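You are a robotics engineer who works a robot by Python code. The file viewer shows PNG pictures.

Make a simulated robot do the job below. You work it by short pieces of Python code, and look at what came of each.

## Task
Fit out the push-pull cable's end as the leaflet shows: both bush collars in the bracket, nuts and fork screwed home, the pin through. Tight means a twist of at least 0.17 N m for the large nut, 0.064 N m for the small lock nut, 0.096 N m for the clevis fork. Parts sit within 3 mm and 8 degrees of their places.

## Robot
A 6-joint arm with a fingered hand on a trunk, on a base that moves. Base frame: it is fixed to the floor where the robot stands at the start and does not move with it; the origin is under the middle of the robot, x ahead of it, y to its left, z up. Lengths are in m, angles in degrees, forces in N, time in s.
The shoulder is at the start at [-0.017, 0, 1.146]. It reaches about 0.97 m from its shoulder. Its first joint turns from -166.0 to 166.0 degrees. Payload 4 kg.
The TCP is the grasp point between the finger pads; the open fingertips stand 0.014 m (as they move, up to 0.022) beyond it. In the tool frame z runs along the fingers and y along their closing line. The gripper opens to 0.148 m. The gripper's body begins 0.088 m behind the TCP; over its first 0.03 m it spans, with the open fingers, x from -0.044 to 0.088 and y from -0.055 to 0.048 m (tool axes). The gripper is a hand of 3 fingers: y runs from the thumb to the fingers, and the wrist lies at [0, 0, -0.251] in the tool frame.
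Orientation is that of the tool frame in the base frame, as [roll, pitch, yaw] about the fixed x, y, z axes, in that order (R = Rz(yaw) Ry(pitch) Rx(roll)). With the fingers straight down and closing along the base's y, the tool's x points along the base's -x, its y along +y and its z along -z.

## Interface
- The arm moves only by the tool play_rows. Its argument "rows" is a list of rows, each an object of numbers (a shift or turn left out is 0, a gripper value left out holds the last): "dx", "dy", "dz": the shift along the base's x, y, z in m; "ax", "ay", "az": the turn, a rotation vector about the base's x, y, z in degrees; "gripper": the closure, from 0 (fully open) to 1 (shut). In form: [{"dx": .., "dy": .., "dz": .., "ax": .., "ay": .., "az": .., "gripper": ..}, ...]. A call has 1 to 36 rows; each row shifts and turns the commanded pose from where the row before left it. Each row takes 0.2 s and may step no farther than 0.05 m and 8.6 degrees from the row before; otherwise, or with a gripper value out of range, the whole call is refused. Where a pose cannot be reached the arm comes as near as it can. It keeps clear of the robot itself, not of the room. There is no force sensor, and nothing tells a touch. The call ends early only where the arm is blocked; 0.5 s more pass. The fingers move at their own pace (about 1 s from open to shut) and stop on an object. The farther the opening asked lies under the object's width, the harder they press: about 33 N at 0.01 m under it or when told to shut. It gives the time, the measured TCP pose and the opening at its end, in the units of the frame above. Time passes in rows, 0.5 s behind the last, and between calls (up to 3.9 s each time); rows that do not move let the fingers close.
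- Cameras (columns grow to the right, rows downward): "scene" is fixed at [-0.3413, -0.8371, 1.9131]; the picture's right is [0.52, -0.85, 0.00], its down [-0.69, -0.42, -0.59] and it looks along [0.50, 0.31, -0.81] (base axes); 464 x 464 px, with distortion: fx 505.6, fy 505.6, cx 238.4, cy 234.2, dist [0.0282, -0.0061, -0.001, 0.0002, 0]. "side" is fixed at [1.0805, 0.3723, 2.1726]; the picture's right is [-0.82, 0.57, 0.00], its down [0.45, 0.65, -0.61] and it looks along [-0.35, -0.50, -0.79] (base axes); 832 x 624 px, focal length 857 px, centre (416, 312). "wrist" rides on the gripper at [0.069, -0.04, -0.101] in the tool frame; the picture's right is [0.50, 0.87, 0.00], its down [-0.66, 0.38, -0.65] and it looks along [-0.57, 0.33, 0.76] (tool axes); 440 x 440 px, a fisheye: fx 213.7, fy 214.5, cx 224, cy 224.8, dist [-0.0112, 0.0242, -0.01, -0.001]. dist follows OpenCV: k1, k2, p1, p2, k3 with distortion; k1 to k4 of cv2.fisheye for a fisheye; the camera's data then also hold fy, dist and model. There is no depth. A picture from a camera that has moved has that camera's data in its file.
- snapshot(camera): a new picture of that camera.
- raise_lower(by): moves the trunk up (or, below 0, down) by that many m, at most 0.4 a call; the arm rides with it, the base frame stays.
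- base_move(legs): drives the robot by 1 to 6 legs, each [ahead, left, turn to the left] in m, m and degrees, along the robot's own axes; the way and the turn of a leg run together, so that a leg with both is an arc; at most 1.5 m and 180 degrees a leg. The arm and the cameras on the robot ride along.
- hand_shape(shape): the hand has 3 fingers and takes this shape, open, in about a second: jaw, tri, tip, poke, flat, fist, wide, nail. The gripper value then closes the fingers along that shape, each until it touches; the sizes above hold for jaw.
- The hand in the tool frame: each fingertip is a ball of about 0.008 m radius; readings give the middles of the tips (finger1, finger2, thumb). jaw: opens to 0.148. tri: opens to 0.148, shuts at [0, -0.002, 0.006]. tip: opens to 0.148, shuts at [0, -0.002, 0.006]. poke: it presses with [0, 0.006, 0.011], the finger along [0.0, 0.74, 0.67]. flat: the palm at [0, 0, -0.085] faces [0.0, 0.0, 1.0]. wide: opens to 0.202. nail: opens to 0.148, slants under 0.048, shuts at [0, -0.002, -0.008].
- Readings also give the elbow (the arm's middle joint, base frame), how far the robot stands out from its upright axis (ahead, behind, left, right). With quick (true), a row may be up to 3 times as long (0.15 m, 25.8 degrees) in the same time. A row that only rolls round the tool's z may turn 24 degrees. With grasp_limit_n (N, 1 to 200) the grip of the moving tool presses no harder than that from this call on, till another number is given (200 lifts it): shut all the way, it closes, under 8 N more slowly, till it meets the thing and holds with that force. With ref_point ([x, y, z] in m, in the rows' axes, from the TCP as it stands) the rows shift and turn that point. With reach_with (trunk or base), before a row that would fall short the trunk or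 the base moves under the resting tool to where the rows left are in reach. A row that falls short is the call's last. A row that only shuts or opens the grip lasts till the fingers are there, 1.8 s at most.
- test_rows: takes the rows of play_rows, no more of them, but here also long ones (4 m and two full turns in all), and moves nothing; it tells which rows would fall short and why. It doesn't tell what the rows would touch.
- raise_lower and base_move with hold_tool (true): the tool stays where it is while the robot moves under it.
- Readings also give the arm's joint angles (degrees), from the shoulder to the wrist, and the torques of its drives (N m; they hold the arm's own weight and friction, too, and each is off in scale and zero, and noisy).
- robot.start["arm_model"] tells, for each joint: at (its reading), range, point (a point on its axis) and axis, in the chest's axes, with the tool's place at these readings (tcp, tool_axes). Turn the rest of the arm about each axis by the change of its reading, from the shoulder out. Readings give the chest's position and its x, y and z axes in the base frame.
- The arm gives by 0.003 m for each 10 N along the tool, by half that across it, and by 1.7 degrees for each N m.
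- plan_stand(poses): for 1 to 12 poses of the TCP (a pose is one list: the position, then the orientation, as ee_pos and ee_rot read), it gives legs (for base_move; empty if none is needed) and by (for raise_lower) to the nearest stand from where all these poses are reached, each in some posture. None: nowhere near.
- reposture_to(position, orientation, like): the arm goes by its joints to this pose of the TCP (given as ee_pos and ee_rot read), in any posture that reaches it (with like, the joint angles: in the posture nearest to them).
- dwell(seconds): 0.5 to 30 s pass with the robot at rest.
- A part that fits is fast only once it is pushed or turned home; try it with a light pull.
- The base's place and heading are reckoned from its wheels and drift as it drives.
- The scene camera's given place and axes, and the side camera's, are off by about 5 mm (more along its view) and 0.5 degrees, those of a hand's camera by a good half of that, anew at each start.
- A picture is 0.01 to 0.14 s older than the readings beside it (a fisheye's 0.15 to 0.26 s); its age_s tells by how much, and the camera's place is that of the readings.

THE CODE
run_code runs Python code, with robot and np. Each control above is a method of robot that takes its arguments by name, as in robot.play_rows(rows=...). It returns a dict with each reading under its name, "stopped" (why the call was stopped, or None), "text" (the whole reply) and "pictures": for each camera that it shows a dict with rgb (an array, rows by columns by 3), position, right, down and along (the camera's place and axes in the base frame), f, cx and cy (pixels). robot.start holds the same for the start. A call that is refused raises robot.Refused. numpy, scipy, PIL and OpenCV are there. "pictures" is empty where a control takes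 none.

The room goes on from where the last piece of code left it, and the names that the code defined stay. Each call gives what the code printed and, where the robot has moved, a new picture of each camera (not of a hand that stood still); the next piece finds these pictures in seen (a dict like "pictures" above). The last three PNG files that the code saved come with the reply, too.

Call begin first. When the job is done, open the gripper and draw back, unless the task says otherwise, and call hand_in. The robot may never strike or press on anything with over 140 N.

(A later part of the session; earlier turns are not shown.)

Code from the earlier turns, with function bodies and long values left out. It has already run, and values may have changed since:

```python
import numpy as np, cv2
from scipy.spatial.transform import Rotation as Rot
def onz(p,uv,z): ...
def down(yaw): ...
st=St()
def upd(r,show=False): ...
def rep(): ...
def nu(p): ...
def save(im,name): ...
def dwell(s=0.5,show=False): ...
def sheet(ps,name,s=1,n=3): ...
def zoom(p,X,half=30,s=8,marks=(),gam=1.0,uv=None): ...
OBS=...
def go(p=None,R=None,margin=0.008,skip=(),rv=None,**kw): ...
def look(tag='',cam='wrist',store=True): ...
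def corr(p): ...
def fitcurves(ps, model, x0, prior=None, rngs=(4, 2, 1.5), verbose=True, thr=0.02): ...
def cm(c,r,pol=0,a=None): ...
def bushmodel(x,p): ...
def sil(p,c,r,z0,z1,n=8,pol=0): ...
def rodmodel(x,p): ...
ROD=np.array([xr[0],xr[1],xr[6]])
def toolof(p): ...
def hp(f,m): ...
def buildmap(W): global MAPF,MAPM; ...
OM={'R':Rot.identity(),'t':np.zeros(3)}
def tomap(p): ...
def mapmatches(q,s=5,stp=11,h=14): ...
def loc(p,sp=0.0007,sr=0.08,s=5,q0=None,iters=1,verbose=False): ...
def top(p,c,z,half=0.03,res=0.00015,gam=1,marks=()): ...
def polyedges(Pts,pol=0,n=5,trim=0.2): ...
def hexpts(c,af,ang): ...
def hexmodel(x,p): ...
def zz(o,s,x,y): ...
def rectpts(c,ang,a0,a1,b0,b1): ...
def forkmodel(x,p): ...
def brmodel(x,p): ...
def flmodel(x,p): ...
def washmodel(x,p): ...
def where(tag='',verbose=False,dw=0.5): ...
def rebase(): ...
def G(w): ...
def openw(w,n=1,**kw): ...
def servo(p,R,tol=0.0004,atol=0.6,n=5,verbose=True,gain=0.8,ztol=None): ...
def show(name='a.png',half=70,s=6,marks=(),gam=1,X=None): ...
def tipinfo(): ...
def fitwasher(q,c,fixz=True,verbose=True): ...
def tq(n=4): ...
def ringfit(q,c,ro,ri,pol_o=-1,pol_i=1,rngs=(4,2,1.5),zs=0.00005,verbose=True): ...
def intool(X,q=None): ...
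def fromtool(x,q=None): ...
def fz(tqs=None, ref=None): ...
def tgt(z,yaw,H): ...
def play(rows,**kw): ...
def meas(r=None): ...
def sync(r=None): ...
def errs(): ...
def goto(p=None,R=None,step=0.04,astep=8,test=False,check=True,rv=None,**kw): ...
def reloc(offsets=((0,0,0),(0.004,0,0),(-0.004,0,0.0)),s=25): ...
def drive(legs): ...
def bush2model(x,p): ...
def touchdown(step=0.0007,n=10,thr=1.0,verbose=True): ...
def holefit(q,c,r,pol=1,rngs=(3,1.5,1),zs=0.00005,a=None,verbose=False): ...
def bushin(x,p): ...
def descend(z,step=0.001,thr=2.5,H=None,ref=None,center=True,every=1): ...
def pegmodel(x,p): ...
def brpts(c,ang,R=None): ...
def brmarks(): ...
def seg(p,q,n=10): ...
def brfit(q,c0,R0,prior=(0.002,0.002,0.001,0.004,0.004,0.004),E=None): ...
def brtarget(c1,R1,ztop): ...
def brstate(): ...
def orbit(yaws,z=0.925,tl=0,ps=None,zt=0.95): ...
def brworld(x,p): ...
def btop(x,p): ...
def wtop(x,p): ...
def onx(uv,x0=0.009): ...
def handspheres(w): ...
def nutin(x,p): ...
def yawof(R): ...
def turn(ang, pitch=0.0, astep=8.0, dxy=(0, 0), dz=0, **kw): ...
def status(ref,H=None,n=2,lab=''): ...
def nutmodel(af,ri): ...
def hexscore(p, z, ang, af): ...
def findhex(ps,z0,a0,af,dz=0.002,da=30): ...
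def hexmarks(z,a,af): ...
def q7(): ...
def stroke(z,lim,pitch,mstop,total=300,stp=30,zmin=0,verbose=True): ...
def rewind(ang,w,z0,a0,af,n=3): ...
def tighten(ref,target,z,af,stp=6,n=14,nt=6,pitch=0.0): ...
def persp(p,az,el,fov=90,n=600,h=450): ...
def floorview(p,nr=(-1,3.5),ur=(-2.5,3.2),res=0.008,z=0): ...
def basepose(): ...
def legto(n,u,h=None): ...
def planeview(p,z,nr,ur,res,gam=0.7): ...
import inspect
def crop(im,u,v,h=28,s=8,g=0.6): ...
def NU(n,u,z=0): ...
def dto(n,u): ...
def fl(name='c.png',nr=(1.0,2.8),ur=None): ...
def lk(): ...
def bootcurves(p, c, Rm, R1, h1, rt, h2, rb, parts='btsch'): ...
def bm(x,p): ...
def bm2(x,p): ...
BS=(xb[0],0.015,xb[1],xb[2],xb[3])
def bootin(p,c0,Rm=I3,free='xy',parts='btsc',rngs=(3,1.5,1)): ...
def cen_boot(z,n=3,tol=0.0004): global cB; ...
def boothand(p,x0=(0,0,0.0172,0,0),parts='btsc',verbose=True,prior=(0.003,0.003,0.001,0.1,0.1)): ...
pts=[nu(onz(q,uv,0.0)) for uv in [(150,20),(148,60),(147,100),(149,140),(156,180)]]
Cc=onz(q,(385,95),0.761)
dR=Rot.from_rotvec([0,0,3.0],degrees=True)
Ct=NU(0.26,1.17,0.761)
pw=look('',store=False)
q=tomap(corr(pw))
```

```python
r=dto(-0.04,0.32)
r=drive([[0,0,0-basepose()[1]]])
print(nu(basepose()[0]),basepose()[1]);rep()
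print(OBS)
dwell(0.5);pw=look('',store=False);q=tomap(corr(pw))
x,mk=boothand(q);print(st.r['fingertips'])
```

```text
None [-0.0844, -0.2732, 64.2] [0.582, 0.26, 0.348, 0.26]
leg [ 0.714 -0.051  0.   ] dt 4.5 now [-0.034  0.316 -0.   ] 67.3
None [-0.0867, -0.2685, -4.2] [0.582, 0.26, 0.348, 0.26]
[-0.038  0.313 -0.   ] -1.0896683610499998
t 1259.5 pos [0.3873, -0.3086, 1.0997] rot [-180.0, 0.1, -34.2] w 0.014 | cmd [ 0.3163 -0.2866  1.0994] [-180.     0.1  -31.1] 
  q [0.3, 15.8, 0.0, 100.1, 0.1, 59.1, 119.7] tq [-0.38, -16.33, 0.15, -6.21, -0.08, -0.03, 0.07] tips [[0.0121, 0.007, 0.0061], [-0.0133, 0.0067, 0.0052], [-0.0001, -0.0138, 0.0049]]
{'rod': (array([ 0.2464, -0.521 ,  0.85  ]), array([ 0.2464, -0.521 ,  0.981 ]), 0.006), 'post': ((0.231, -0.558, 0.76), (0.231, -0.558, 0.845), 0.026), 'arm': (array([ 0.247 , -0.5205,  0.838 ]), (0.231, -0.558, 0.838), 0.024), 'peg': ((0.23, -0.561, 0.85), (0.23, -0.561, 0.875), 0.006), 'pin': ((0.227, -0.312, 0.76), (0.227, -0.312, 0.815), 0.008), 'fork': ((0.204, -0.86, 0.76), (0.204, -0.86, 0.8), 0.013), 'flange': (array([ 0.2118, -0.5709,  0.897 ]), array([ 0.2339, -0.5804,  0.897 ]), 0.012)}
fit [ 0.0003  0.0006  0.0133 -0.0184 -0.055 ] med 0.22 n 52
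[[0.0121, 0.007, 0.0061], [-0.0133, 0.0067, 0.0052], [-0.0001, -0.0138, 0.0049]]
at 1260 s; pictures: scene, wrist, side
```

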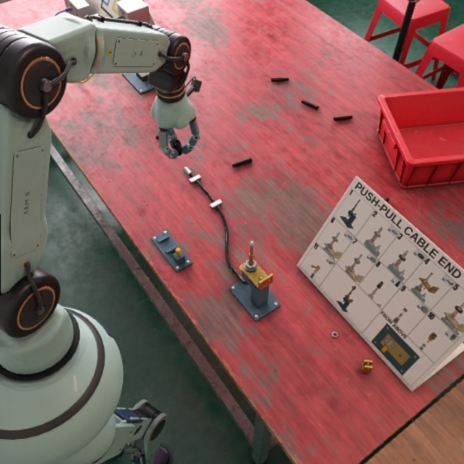

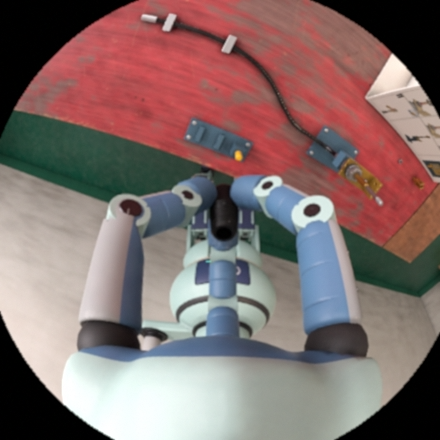

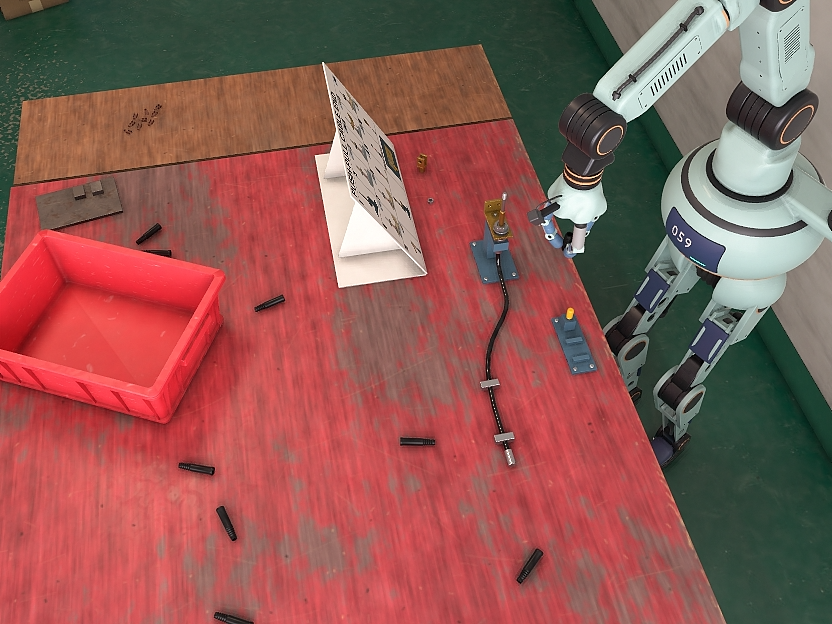

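```python
PIN=np.array([0.2285,-0.3099,0.820]);TIP=np.array([0.2464,-0.5210,0.9845])
a=onz(q,(239,156),0.818);b=onz(q,(380,203),0.9845)
print(a-PIN,b-TIP)
sheet([zoom(q,PIN,25,8,marks=[PIN]),zoom(q,TIP,25,8,marks=[TIP])],'a.png',n=2)
print(st.r['chest position'],st.r['trunk travel left (down, up)'])
```

```text
[ 0.0028 -0.0037 -0.002 ] [-0.0043 -0.0007  0.    ]
[-0.1259, -0.2678, 1.1624] [-0.306, 0.011]
at 1260 s; pictures: a.png
```

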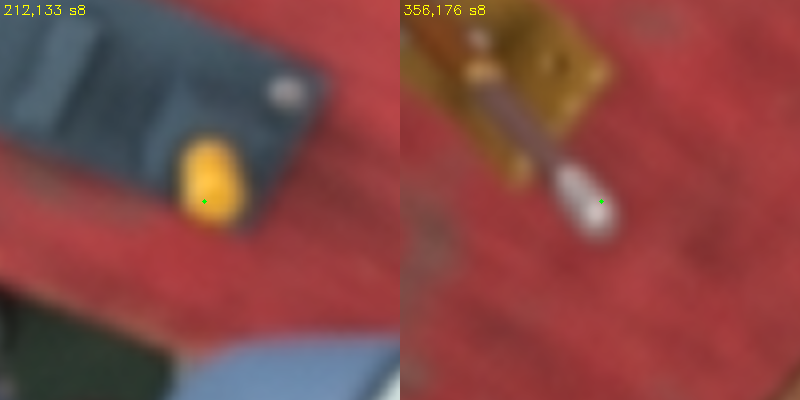

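```python
upd(robot.raise_lower(by=-0.07));sync();rep()
go([st.p[0],st.p[1],1.04],down(-31))
go([ROD[0],ROD[1],1.04],down(150),rv=np.array([0,0,181.]))
reloc()
t,R=where(verbose=True);print(t,R.as_euler('xyz',degrees=True));rep()
q=st.last;x,mk=boothand(q)
sheet([zoom(q,fromtool([0,0,0.02],q),60,5,gam=0.6,marks=mk+[TIP])],'a.png',n=1)
```

```text
t 1261.5 pos [0.3877, -0.3094, 1.0292] rot [179.9, 0.3, -34.2] w 0.0144 | cmd [ 0.3168 -0.2873  1.0289] [179.9   0.3 -31.1] 
  q [0.4, 14.4, 0.0, 94.6, 0.2, 61.9, 119.5] tq [0.16, -18.39, 0.07, -6.2, 0.04, 0.02, 0.03] tips [[0.0135, 0.0071, 0.0064], [-0.0124, 0.0081, 0.0046], [-0.0001, -0.0138, 0.0049]]
loc n 507 d [5.77 1.72 1.43] [-0.1   0.12  1.61] med 0.07
loc n 514 d [ 1.35 -0.78 -1.23] [-0.02  0.16  0.1 ] med 0.07
loc n 494 d [-1.04  0.87  0.44] [-0.05 -0.02  0.13] med 0.07
OM [-0.05  0.09  4.81] [-0.0964 -0.0057  0.0007] shift here [-0.0531  0.0159  0.001 ]
loc n 495 d [-0.41  0.2   0.33] [-0.01  0.    0.09] med 0.07
[ 0.2521 -0.5168  1.041 ] [-179.7989   -0.3735  151.9552]
t 1271.5 pos [0.3043, -0.5383, 1.0407] rot [-179.9, -0.3, 147.0] w 0.014 | cmd [ 0.252  -0.5168  1.041 ] [-179.8   -0.4  152. ] 
  q [30.6, 14.3, 0.0, 94.8, 5.1, 63.2, -93.8] tq [1.11, -16.68, 0.19, -6.2, -0.03, 0.04, 0.02] tips [[0.0119, 0.0067, 0.0058], [-0.0124, 0.0081, 0.0046], [-0.0005, -0.013, 0.0053]]
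fit [-0.0013  0.0013  0.0164 -0.0182 -0.0581] med 0.22 n 45
at 1272 s; pictures: scene, wrist, side, a.png
```

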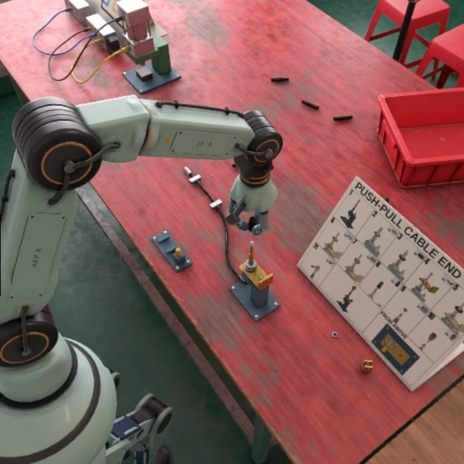

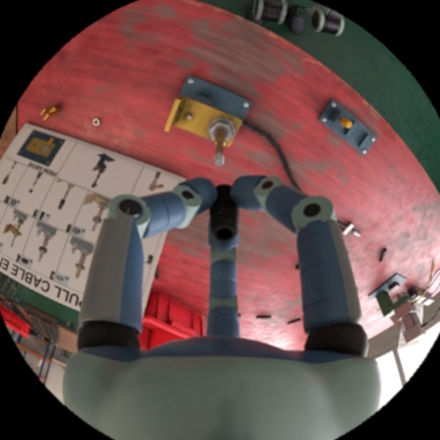

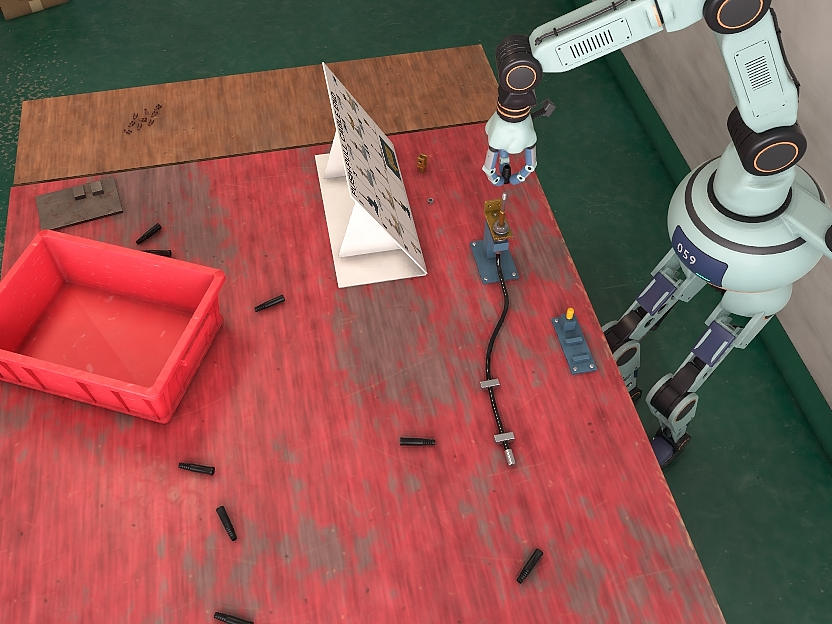

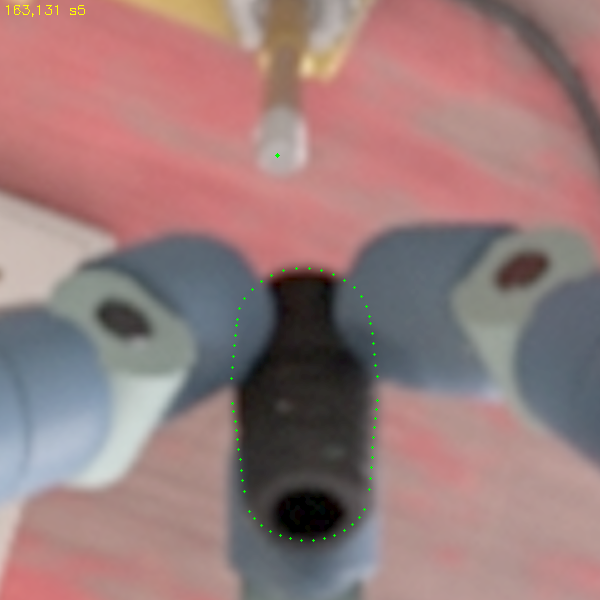

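```python
def tipsavg(n=6):
    T=[]
    for i in range(n): dwell(0.5);T.append(st.r['fingertips'])
    return np.mean(T,0)
def circum(T):
    A=2*(T[1:,:2]-T[0,:2]);b=(T[1:,:2]**2).sum(1)-(T[0,:2]**2).sum();c=np.linalg.solve(A,b);return c,np.linalg.norm(T[0,:2]-c)
go([ROD[0],ROD[1],1.02],down(150))
T=tipsavg(6);print(T,circum(T))
def boothand2(p,c0,zb=0.0172,sz=0.001,sc=0.0002,parts='btsch'):
    t,R=toolof(p);F=Rot.from_rotvec([np.pi,0,0])
    def m(x,p):
        Rt=Rot.from_rotvec([x[3],x[4],0]);b=np.array([x[0],x[1],0.006])+Rt.apply([0,0,x[2]-0.006])
        o=bootcurves(p,t+R.apply(b),R*Rt*F,*BS,parts=parts)
        if 'b' in parts: o[0]=(o[0][0][5:11],o[0][1][5:11],0)
        if 'h' in parts: o[2]=(o[2][0],o[2][1],1)
        return o
    x=fitcurves([p],m,[c0[0],c0[1],zb,0,0],prior=[sc/4,sc/4,sz/4,0.1,0.1],rngs=(3,1.5,1))
    Rt=Rot.from_rotvec([x[3],x[4],0]);b=np.array([x[0],x[1],0.006])+Rt.apply([0,0,x[2]-0.006])
    print(' bottom',b.round(4),'top',(b-Rt.apply([0,0,BS[3]])).round(4),'tilt',np.degrees(x[3:]).round(1))
    return b,Rt,[c[0] for c in m(x,p)]
t,R=where();q=st.last
b,Rt,mk=boothand2(q,circum(T)[0],parts='btch')
b2,Rt2,mk2=boothand2(q,circum(T)[0],parts='btch',sz=0.005)
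sheet([zoom(q,fromtool([0,0,0.005],q),50,7,gam=0.6,marks=mk+[TIP])],'a.png',n=1)
ps_=look('','side',store=False);pc=look('','scene',store=False)
save(np.hstack([zoom(ps_,t,30,9,gam=0.6),zoom(pc,t,30,9,gam=0.6)]),'b.png')
```

```text
[[ 0.0119  0.0067  0.0058]
 [-0.0124  0.0081  0.0046]
 [-0.0005 -0.013   0.0053]] (array([-0.0006,  0.0008]), np.float64(0.013833908055440885))
fit [-0.0006  0.0009  0.0156  0.0276  0.0072] med 0.31 n 56
 bottom [-0.0006  0.0006  0.0156] top [-0.0008  0.0016 -0.0195] tilt [1.6 0.4]
fit [-0.0006  0.0008  0.0155  0.026   0.0047] med 0.31 n 56
 bottom [-0.0006  0.0006  0.0155] top [-0.0008  0.0015 -0.0196] tilt [1.5 0.3]
at 1276 s; pictures: scene, wrist, side, a.png, b.png
```

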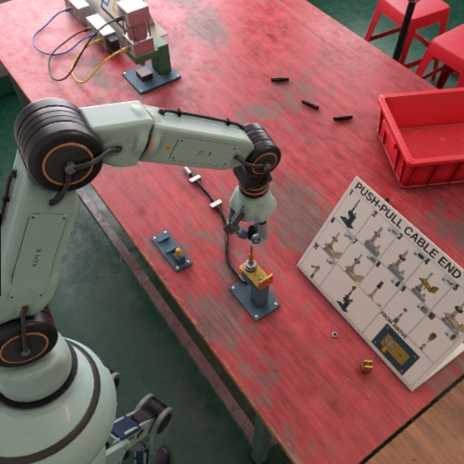

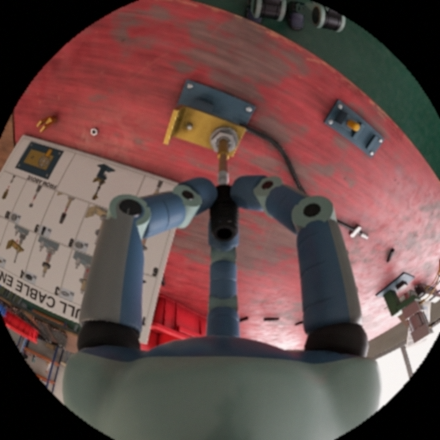

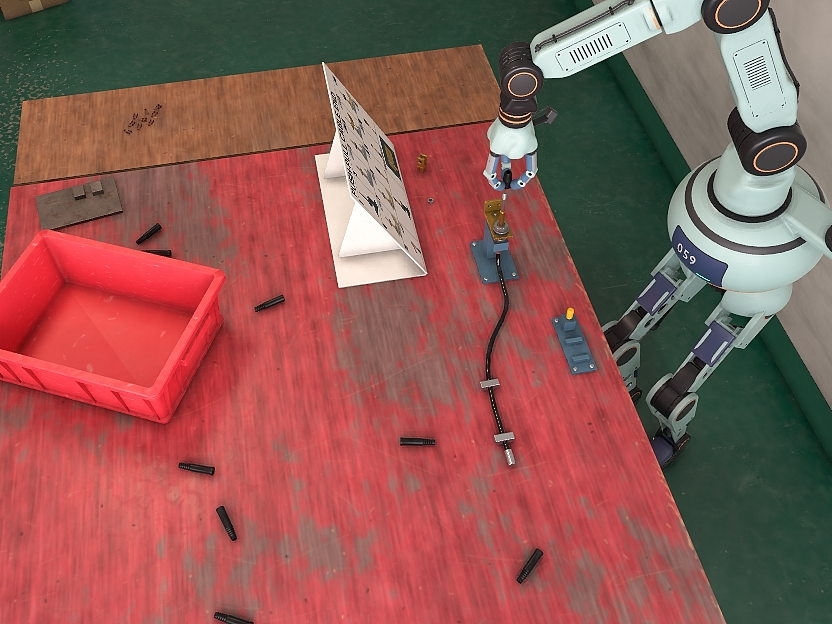

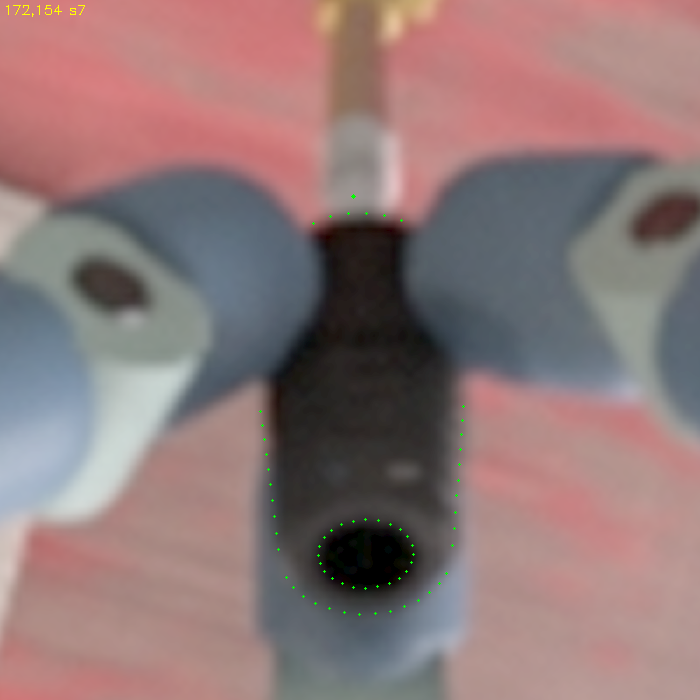

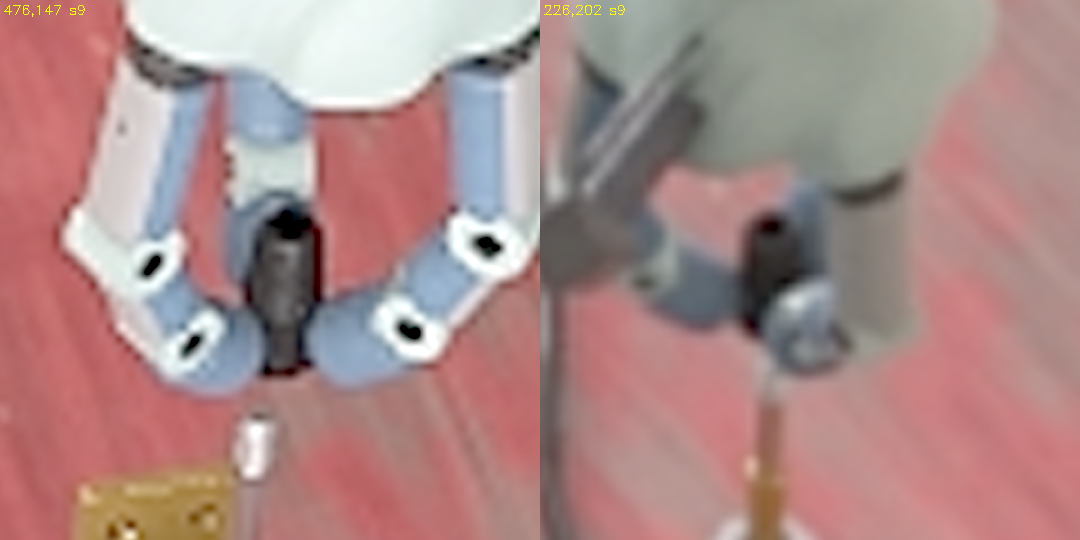

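```python
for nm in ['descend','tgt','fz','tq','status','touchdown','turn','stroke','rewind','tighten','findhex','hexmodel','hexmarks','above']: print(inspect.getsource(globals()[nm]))
PR=[]
go([ROD[0],ROD[1],1.032],down(150))
for y in (150,60):
    go([ROD[0],ROD[1],1.032],down(y));where();PR.append(st.last)
def rodm(x,p): return sil(p,[x[0],x[1]],x[2],0.973,0.983,8)+sil(p,[x[0],x[1]],x[3],0.945,0.968,10)
xr=fitcurves(PR,rodm,[ROD[0],ROD[1],0.004,0.0037],prior=[.003,.003,.001,.001],rngs=(2,1.5,1))
sheet([zoom(p,TIP-[0,0,0.01],30,8,gam=0.7,marks=[c[0] for c in rodm(xr,p)]+[TIP]) for p in PR],'a.png',n=2)
```

```text
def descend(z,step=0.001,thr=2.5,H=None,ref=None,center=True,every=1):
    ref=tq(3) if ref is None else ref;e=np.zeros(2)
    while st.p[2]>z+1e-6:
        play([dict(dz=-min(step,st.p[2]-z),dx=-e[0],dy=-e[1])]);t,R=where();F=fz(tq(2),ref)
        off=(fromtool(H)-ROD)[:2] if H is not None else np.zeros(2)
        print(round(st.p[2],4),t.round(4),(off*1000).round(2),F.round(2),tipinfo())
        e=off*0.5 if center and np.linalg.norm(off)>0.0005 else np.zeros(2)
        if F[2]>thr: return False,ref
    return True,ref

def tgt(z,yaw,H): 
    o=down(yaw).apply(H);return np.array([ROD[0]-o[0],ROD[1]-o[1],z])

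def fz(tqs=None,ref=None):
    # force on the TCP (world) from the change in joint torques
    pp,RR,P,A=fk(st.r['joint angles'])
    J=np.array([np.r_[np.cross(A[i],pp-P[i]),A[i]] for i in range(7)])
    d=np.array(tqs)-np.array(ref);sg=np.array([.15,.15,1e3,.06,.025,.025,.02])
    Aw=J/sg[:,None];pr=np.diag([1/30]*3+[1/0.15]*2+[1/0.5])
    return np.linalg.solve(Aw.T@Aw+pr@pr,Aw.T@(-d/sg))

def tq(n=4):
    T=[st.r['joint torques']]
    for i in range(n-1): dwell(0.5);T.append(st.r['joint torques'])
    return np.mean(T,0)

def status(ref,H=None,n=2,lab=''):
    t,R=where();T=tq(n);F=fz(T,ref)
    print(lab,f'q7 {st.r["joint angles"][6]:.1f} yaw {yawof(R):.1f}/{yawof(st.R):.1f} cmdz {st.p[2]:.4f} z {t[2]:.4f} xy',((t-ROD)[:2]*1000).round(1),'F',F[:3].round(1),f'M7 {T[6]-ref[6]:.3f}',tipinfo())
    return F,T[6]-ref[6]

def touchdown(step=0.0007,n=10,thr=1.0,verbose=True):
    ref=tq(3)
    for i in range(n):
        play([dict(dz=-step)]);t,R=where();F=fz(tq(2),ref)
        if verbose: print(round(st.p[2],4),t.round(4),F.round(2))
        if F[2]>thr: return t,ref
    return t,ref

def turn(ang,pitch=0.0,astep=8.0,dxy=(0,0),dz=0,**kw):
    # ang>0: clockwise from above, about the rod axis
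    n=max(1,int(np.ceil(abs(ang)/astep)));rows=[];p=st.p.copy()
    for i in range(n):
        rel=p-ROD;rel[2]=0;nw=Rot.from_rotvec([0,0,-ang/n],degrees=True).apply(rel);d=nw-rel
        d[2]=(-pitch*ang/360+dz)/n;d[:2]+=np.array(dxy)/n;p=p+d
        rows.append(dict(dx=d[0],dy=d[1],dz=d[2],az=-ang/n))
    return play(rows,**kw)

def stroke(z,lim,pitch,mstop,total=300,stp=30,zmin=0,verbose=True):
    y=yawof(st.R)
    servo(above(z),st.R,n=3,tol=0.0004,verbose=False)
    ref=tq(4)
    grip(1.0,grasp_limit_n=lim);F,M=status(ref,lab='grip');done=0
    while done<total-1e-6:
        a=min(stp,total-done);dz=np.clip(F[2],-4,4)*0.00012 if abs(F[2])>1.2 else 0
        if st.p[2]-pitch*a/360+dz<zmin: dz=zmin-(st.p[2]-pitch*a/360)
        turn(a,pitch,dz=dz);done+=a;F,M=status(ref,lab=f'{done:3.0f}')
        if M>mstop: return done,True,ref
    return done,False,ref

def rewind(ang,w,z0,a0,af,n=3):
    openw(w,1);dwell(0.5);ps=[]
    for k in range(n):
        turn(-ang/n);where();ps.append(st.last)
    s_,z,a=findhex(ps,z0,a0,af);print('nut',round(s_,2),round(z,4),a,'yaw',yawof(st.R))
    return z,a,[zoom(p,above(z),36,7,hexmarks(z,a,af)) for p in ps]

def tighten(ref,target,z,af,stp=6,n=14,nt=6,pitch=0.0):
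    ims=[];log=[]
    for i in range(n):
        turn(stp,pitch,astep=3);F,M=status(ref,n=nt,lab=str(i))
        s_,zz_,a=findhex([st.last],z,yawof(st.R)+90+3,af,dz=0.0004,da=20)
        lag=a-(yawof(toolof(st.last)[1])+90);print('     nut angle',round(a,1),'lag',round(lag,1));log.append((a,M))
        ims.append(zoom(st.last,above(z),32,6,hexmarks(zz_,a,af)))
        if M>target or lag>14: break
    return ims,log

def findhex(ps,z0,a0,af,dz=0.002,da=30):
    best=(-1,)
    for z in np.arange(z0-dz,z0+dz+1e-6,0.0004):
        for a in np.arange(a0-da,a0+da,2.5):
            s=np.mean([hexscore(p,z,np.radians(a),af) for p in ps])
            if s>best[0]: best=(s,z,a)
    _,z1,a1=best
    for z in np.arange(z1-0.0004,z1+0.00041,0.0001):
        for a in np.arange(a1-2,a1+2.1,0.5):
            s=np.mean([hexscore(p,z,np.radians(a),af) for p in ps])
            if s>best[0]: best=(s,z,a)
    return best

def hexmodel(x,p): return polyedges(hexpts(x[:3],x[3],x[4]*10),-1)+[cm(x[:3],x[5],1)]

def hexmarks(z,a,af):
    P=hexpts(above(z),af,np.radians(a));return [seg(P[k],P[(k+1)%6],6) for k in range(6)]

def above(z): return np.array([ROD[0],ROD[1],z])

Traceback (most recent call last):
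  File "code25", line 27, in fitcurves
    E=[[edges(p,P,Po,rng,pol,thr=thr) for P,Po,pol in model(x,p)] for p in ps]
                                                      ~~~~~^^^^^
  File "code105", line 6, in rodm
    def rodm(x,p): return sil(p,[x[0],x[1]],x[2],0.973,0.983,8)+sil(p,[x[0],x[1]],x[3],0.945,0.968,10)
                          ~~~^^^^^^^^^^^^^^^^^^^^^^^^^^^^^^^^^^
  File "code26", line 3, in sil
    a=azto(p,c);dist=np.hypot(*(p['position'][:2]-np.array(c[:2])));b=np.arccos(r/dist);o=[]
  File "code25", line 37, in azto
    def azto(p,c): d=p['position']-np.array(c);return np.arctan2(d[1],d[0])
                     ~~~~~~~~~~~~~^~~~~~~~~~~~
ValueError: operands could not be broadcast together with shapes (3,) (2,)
at 1281 s; pictures: scene, wrist, side
```

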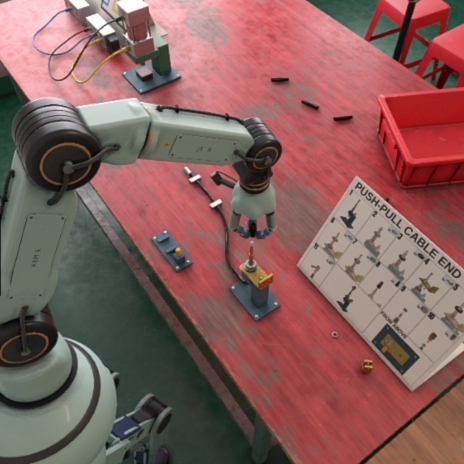

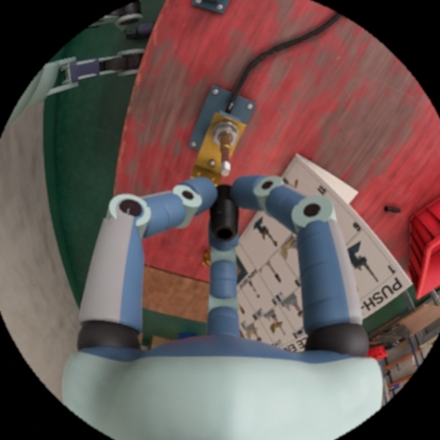

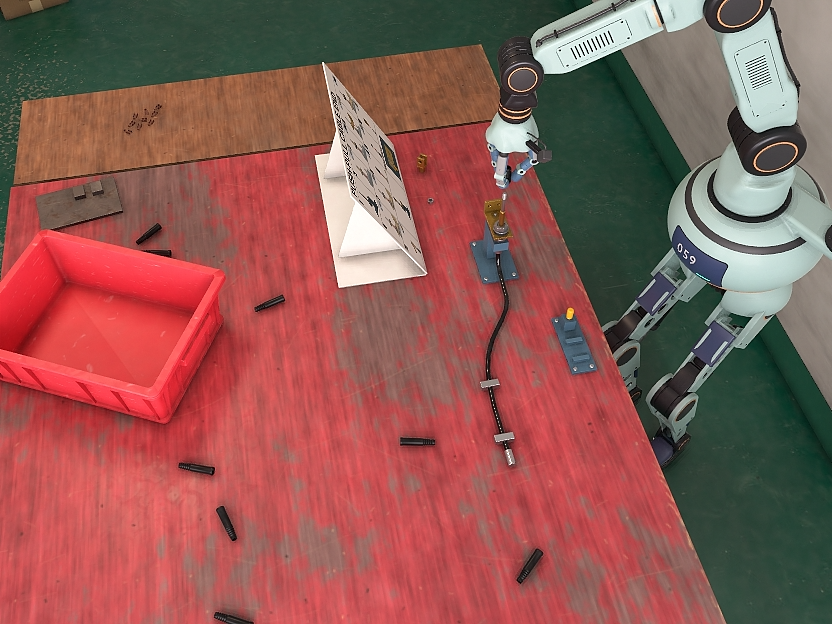

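```python
def rodm(x,p): return sil(p,[x[0],x[1],0],x[2],0.973,0.983,8)+sil(p,[x[0],x[1],0],x[3],0.948,0.968,10)
xr=fitcurves(PR,rodm,[ROD[0],ROD[1],0.004,0.0037],prior=[.003,.003,.001,.001],rngs=(2,1.5,1))
sheet([zoom(p,TIP-[0,0,0.01],30,8,gam=0.7,marks=[c[0] for c in rodm(xr,p)]+[TIP]) for p in PR],'a.png',n=2)
print(ROD,[toolof(p)[0] for p in PR],st.p)
```

```text
fit [ 0.2467 -0.5204  0.0042  0.0034] med 0.19 n 71
[ 0.2464 -0.521   0.9845] [array([ 0.2453, -0.5209,  1.0328]), array([ 0.2454, -0.5209,  1.0313])] [ 0.2464 -0.521   1.032 ]
at 1281 s; pictures: a.png
```

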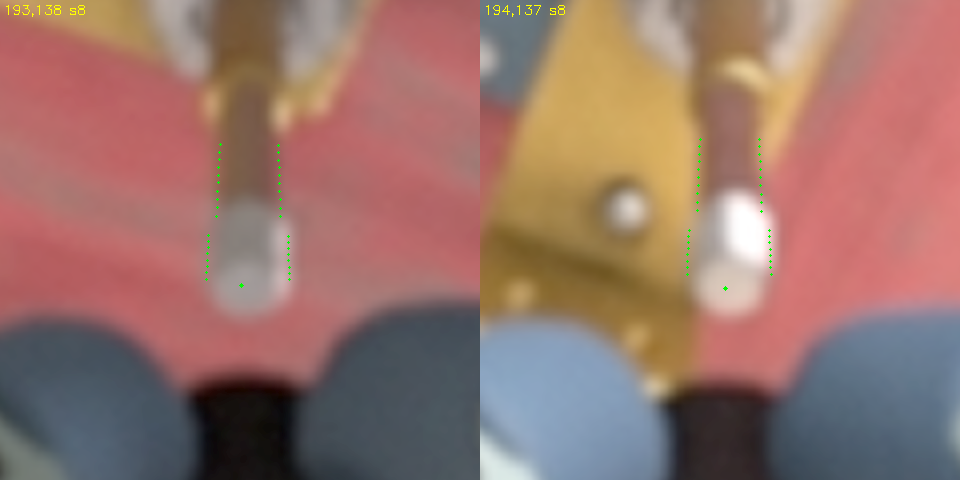

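```python
for y in (-30,-110):
    go([ROD[0],ROD[1],1.032],down(y));where();PR.append(st.last)
xr=fitcurves(PR,rodm,[ROD[0],ROD[1],0.004,0.0037],prior=[.003,.003,.001,.001],rngs=(2,1.5,1))
for p in PR:
    d=TIP-p['position'];d[2]=0;d/=np.linalg.norm(d);a=np.cross(d,[0,0,1])
    f=fitcurves([p],lambda x,p:rodm(np.r_[(ROD+x[0]*a)[:2],x[1],x[2]],p),[0,0.004,0.0034],rngs=(2,1.5,1),verbose=False);print(a.round(2),(f*1000).round(2))
sheet([zoom(p,TIP-[0,0,0.01],30,8,gam=0.7,marks=[c[0] for c in rodm(xr,p)]+[TIP]) for p in PR],'a.png',n=2);rep()
```

```text
fit [ 0.2465 -0.5206  0.0041  0.0034] med 0.27 n 128
[-0.02 -1.    0.  ] [-0.65  4.17  3.43]
[-1.  0.  0.] [-0.31  4.17  3.44]
[ 0.03  1.   -0.  ] [0.09 3.88 3.54]
[ 0.99  0.13 -0.  ] [-0.14  4.2   3.68]
t 1287.6 pos [0.299, -0.5418, 1.0311] rot [-179.9, 0.1, -115.2] w 0.0135 | cmd [ 0.2464 -0.521   1.032 ] [-180.    0. -110.] 
  q [31.5, 14.1, 0.0, 97.0, 5.8, 61.0, 167.1] tq [1.16, -16.57, 0.17, -6.34, -0.01, -0.03, -0.02] tips [[0.0119, 0.0067, 0.0058], [-0.0124, 0.0081, 0.0046], [-0.0005, -0.013, 0.0053]]
at 1288 s; pictures: scene, wrist, side, a.png
```

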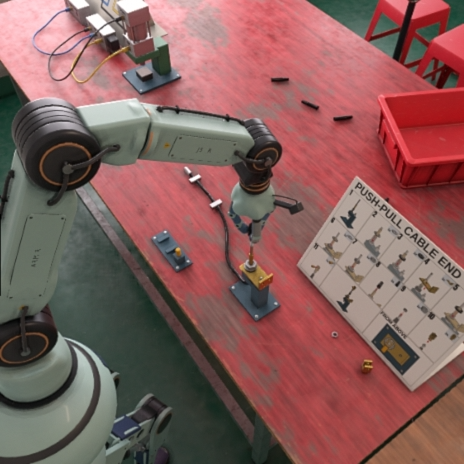

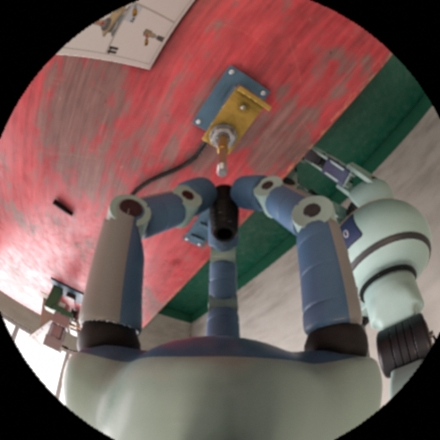

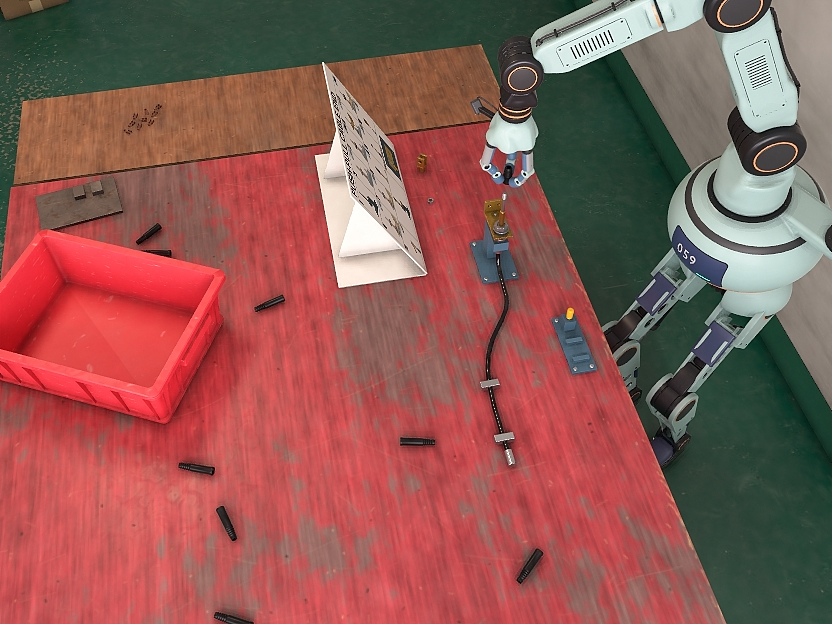

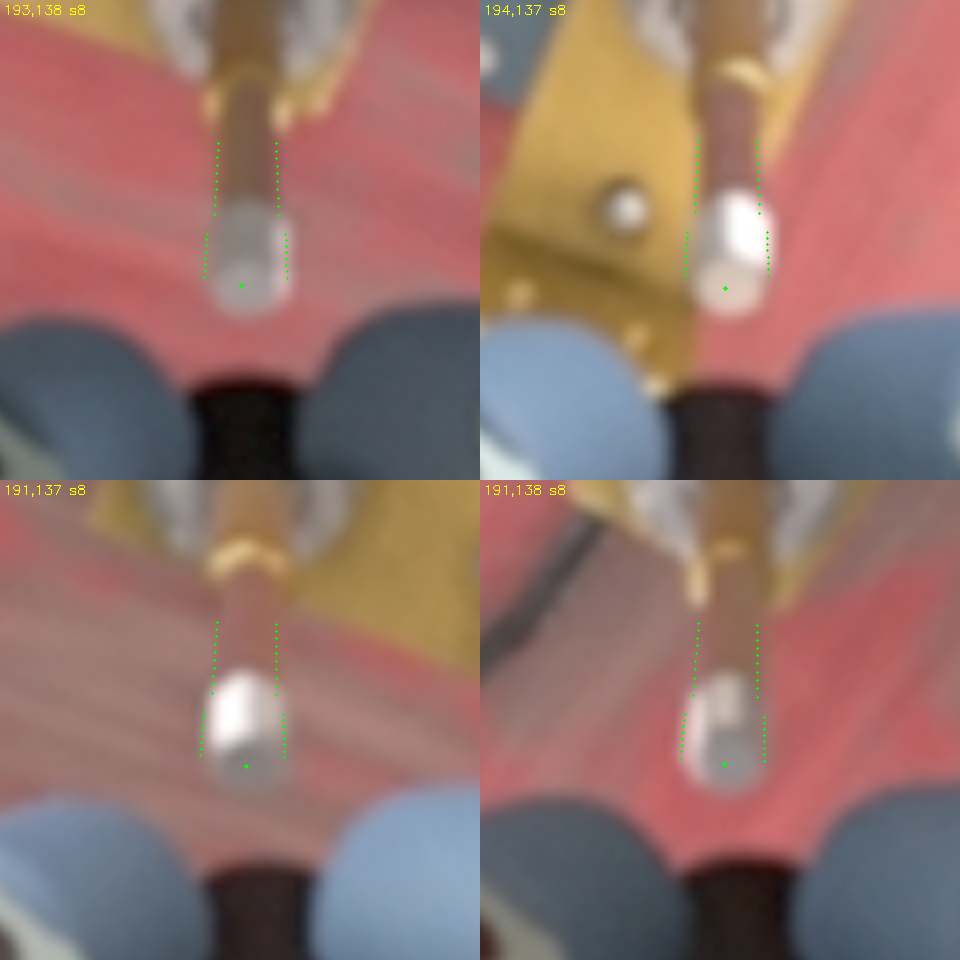

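```python
ROD[:2]=[0.2465,-0.5208];TIP=ROD.copy()
Hb=np.array([-0.0006,0.0007,0.0156])
go([ROD[0],ROD[1],1.032],down(60),rv=np.array([0,0,170.]))
goto(tgt(1.004,60,Hb),down(60),step=0.01)
servo(tgt(1.004,60,Hb),60,tol=0.0003)
b,Rt,mk=boothand2(st.last,(-0.0006,0.0008),parts='btch')
ok,ref=descend(0.975,step=0.002,thr=2.0,H=Hb)
q=st.last;save(zoom(q,fromtool([0,0,0.005],q),50,7,gam=0.6),'a.png');print(ok)
```

```text
servo [1.12 0.77 0.36] [ 0.47 -0.09  0.29] 440
 servo [0.15 0.5  0.28] [ 0.42 -0.12  0.3 ] 467
 servo [-0.01 -0.66  0.33] [ 0.51 -0.1   0.31] 463
 servo [ 0.03 -0.27 -0.66] [ 0.43 -0.08  0.3 ] 467
 servo [-0.52  0.4   0.46] [ 0.47 -0.1   0.3 ] 466
fit [-0.0006  0.0011  0.0155  0.0338  0.0027] med 0.35 n 55
 bottom [-0.0006  0.0007  0.0155] top [-0.0007  0.0019 -0.0197] tilt [1.9 0.2]
1.002 [ 0.2468 -0.5203  1.0016] [ 0.53 -0.49] [ 0.12 -0.24  0.22  0.05  0.03 -0.01] w 0.0145 r [13.7 14.8 13. ] z [5.8 4.6 5.3]
1.0 [ 0.2462 -0.5196  0.9995] [-0.06  0.19] [ 0.19 -0.05  0.34  0.02 -0.   -0.  ] w 0.0138 r [13.7 14.8 13. ] z [5.8 4.6 5.3]
0.998 [ 0.2462 -0.5195  0.9975] [-0.    0.25] [ 0.21 -0.25  0.19  0.08  0.01 -0.  ] w 0.0135 r [13.7 14.8 13. ] z [5.8 4.6 5.3]
0.996 [ 0.2462 -0.5194  0.9954] [-0.07  0.39] [ 0.4  -0.38  0.21  0.11  0.06  0.  ] w 0.0140 r [13.7 14.8 13. ] z [5.8 4.6 5.3]
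0.994 [ 0.2462 -0.5197  0.9938] [-0.08  0.07] [ 0.25 -0.25  0.12  0.06  0.03  0.  ] w 0.0142 r [13.7 14.8 13. ] z [5.8 4.6 5.3]
0.992 [ 0.2461 -0.5195  0.9912] [-0.1   0.27] [ 0.42 -0.43 -0.02  0.08  0.06 -0.01] w 0.0139 r [13.7 15.3 13. ] z [5.8 5.8 5.3]
0.99 [ 0.246  -0.5196  0.9892] [-0.22  0.21] [ 0.61 -0.26  0.02  0.07  0.13  0.01] w 0.0135 r [13.7 15.3 13. ] z [5.8 5.8 5.3]
0.988 [ 0.246  -0.5196  0.9872] [-0.19  0.17] [ 0.57 -0.35  0.11  0.09  0.14  0.  ] w 0.0139 r [13.7 15.3 13. ] z [5.8 5.8 5.3]
0.986 [ 0.2461 -0.5197  0.9857] [-0.16  0.13] [ 0.72 -0.46 -0.14  0.11  0.15 -0.01] w 0.0139 r [13.7 15.3 13. ] z [5.8 5.8 5.3]
0.984 [ 0.2465 -0.5206  0.9841] [ 0.29 -0.85] [ 0.88 -0.69 -0.12  0.15  0.19 -0.01] w 0.0143 r [14.5 15.5 13. ] z [6.3 5.1 5.3]
0.982 [ 0.2463 -0.5197  0.9817] [0.07 0.1 ] [ 0.89 -0.64 -0.11  0.16  0.19  0.01] w 0.0143 r [14.  15.5 13. ] z [5.8 5.1 5.3]
0.98 [ 0.2461 -0.52    0.9791] [-0.12 -0.17] [ 0.78 -0.67 -0.23  0.15  0.15  0.01] w 0.0139 r [14. 15. 14.] z [5.8 4.8 5. ]
0.978 [ 0.2461 -0.5201  0.9771] [-0.09 -0.26] [ 1.04 -0.62 -0.09  0.14  0.21 -0.01] w 0.0139 r [14.  14.6 13.4] z [5.8 5.1 5. ]
0.976 [ 0.2462 -0.52    0.9761] [-0.07 -0.18] [ 1.11 -0.86  0.03  0.22  0.24  0.01] w 0.0139 r [14.  14.6 13.4] z [5.8 5.1 5. ]
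0.975 [ 0.2462 -0.52    0.9745] [ 0.   -0.18] [ 1.11 -0.75 -0.04  0.19  0.24 -0.  ] w 0.0138 r [14.  14.6 13.5] z [5.8 5.1 4.9]
True
at 1325 s; pictures: scene, wrist, side, a.png
```

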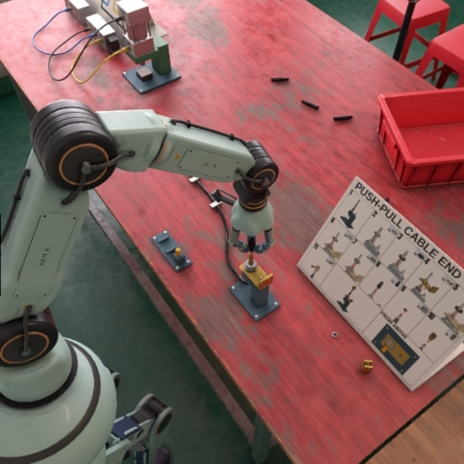

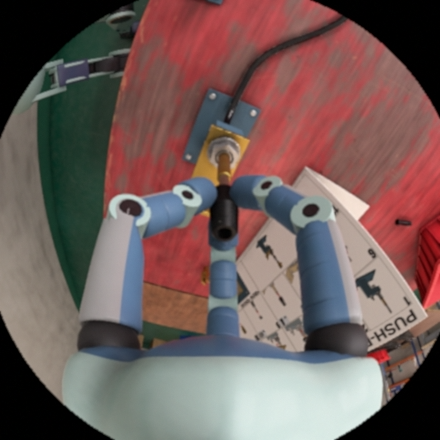

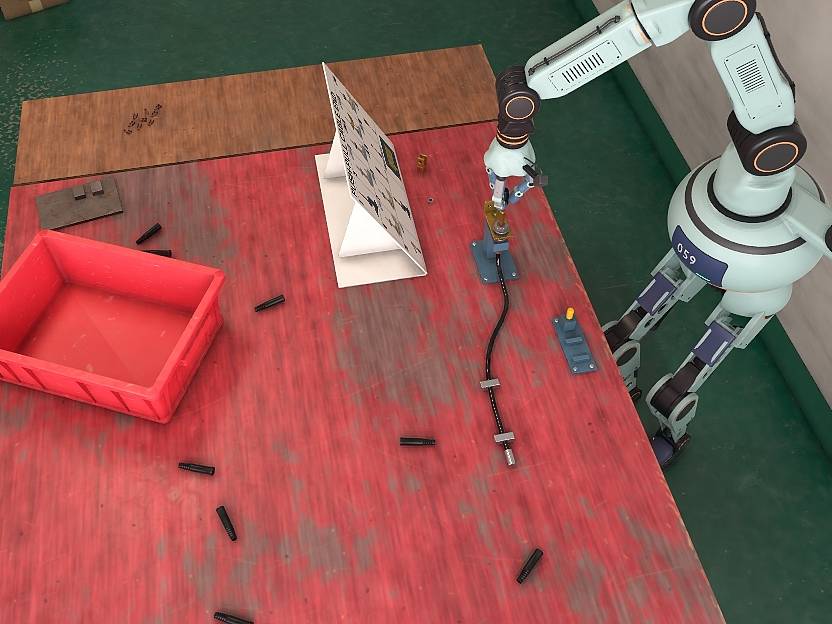

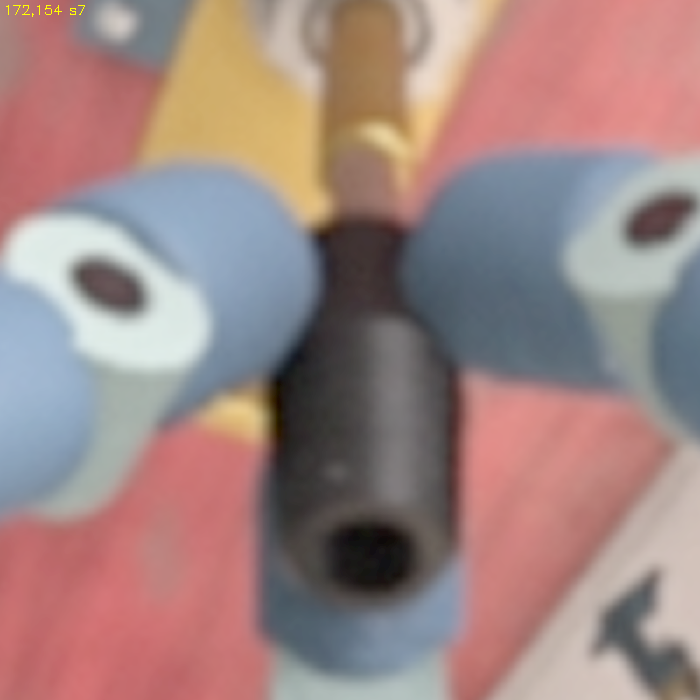

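```python
ok,ref=descend(0.953,step=0.002,thr=2.0,H=Hb)
q1=st.last
if ok: ok,ref=descend(0.934,step=0.001,thr=2.5,H=Hb,ref=ref)
q=st.last;sheet([zoom(p,fromtool([0,0,0.0],p),55,5,gam=0.6) for p in (q1,q)],'a.png',n=2);print(ok)
```

```text
0.973 [ 0.2462 -0.52    0.9725] [-0.03 -0.24] [-0.14  0.19 -0.18 -0.07 -0.01  0.  ] w 0.0138 r [14.  14.6 13.5] z [5.8 5.1 4.9]
0.971 [ 0.246  -0.5197  0.9699] [-0.2  0.1] [ 0.16 -0.2  -0.08  0.02  0.05  0.01] w 0.0138 r [14.  14.6 13.5] z [5.8 5.1 4.9]
0.969 [ 0.2459 -0.5199  0.9684] [-0.29 -0.08] [-0.06 -0.12 -0.19  0.01  0.02  0.01] w 0.0138 r [14.  14.6 13.5] z [5.8 5.1 4.9]
0.967 [ 0.246  -0.5197  0.9668] [-0.27  0.12] [ 0.13  0.02 -0.18 -0.02  0.04  0.  ] w 0.0139 r [14.  14.6 13.5] z [5.8 5.1 4.9]
0.965 [ 0.246  -0.5198  0.9648] [-0.21  0.05] [-0.09  0.15 -0.18 -0.04  0.01 -0.  ] w 0.0139 r [14.  14.6 13.5] z [5.8 5.1 4.9]
0.963 [ 0.2466 -0.5194  0.9624] [0.37 0.37] [ 0.11 -0.57  0.09  0.09  0.11  0.02] w 0.0136 r [14.  14.6 13.5] z [5.8 5.1 4.9]
0.961 [ 0.2457 -0.52    0.9604] [-0.53 -0.2 ] [ 0.23 -0.28 -0.07  0.04  0.08 -0.  ] w 0.0140 r [13.3 15.4 13.5] z [5.8 4.7 4.9]
0.959 [ 0.2459 -0.5202  0.9584] [-0.38 -0.42] [ 0.45 -0.13 -0.26 -0.01  0.14 -0.  ] w 0.0139 r [13.5 15.  13.5] z [6.5 6.  4.9]
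0.957 [ 0.2465 -0.5196  0.9563] [0.28 0.23] [ 0.28 -0.63 -0.38  0.07  0.14 -0.01] w 0.0139 r [13.5 15.  13.5] z [6.5 6.  4.9]
0.955 [ 0.2466 -0.5196  0.9548] [0.39 0.22] [ 0.79 -0.54 -0.3   0.12  0.22 -0.  ] w 0.0135 r [13.5 15.5 13.5] z [6.5 6.5 4.9]
0.953 [ 0.2466 -0.5197  0.9528] [0.33 0.15] [ 0.81 -0.31 -0.3   0.06  0.2   0.01] w 0.0135 r [13.5 15.5 13.5] z [6.5 6.  4.9]
0.952 [ 0.2466 -0.5198  0.9518] [0.33 0.06] [ 0.63 -0.31 -0.17  0.06  0.18 -0.  ] w 0.0135 r [13.5 15.5 13.5] z [6.5 6.  4.9]
0.951 [ 0.2466 -0.5197  0.9508] [0.37 0.08] [ 0.74 -0.67 -0.22  0.06  0.29 -0.  ] w 0.0134 r [14.5 15.4 13.5] z [6.1 6.2 4.9]
0.95 [ 0.2465 -0.5199  0.9507] [ 0.3  -0.05] [ 0.31 -0.83 -0.23  0.09  0.18  0.01] w 0.0134 r [14.5 15.4 13.5] z [6.1 6.2 4.9]
0.949 [ 0.2464 -0.5201  0.9488] [ 0.23 -0.23] [ 0.87 -0.9  -0.17  0.12  0.24 -0.  ] w 0.0134 r [13.3 15.2 13.5] z [6.6 6.7 4.9]
0.948 [ 0.2461 -0.5196  0.9481] [-0.08  0.21] [ 1.39 -2.72  0.76  0.1   0.25  0.01] w 0.0134 r [13.3 15.2 13.4] z [6.6 6.7 4.8]
0.947 [ 0.2463 -0.5198  0.9468] [0.11 0.03] [ 0.65 -1.32  0.31  0.12  0.21 -0.  ] w 0.0134 r [13.3 15.2 13.9] z [6.6 6.7 5.4]
0.946 [ 0.2466 -0.5197  0.9462] [0.35 0.14] [-1.01 -2.28  1.13  0.13  0.29  0.  ] w 0.0130 r [13.3 15.2 13. ] z [6.6 6.7 6.2]
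0.945 [ 0.2465 -0.5199  0.9445] [ 0.26 -0.05] [ 0.06 -1.28  0.42  0.12  0.22  0.  ] w 0.0130 r [13.3 15.5 13.5] z [6.6 6.4 4.2]
0.944 [ 0.2465 -0.5199  0.9445] [ 0.25 -0.07] [ 0.22 -1.31  0.64  0.13  0.28 -0.  ] w 0.0130 r [13.3 15.5 13.5] z [6.6 6.4 4.2]
0.943 [ 0.2465 -0.5198  0.9428] [ 0.28 -0.03] [ 1.02 -0.64 -0.3   0.12  0.28 -0.01] w 0.0136 r [13.3 14.8 14.6] z [6.6 6.2 6.2]
0.942 [ 0.2465 -0.5198  0.9419] [ 0.23 -0.01] [ 0.84 -1.04 -0.12  0.16  0.28 -0.  ] w 0.0134 r [13.3 14.7 14.6] z [6.6 5.4 6.2]
0.941 [ 0.2464 -0.5201  0.941 ] [ 0.13 -0.24] [ 0.9  -1.06 -0.2   0.24  0.28  0.01] w 0.0138 r [13.9 15.5 13. ] z [6.2 4.5 5.5]
0.94 [ 0.2463 -0.5199  0.94  ] [ 0.06 -0.14] [ 0.95 -0.96 -0.28  0.19  0.31 -0.01] w 0.0138 r [13.9 15.5 13. ] z [6.2 4.5 5.5]
0.939 [ 0.2458 -0.5194  0.9391] [-0.46  0.38] [ 1.13 -1.87  0.3   0.14  0.25  0.  ] w 0.0140 r [13.9 15.5 13. ] z [6.2 4.5 5.5]
0.938 [ 0.2463 -0.5199  0.9378] [ 0.07 -0.03] [ 0.96 -0.84 -0.38  0.14  0.33 -0.01] w 0.0140 r [13.9 15.5 13. ] z [6.2 4.5 5.5]
0.937 [ 0.2466 -0.5197  0.9369] [0.33 0.09] [-0.88 -1.98 -0.36  0.18  0.33  0.01] w 0.0140 r [13.9 15.5 13. ] z [6.2 4.5 5.5]
0.936 [ 0.2466 -0.5196  0.9362] [0.33 0.2 ] [ 0.63 -1.32  0.42  0.17  0.35 -0.01] w 0.0140 r [13.9 15.5 13. ] z [6.2 4.5 5.5]
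0.935 [ 0.2463 -0.5198  0.9351] [0.06 0.02] [ 1.37 -1.42  0.06  0.27  0.5  -0.01] w 0.0142 r [13.9 15.  13. ] z [6.2 6.1 5.5]
0.934 [ 0.2461 -0.5198  0.934 ] [-0.14 -0.03] [ 0.73 -1.07  0.71  0.19  0.33  0.01] w 0.0142 r [13.9 15.  13. ] z [6.2 6.1 5.5]
True
at 1371 s; pictures: scene, wrist, side, a.png
```

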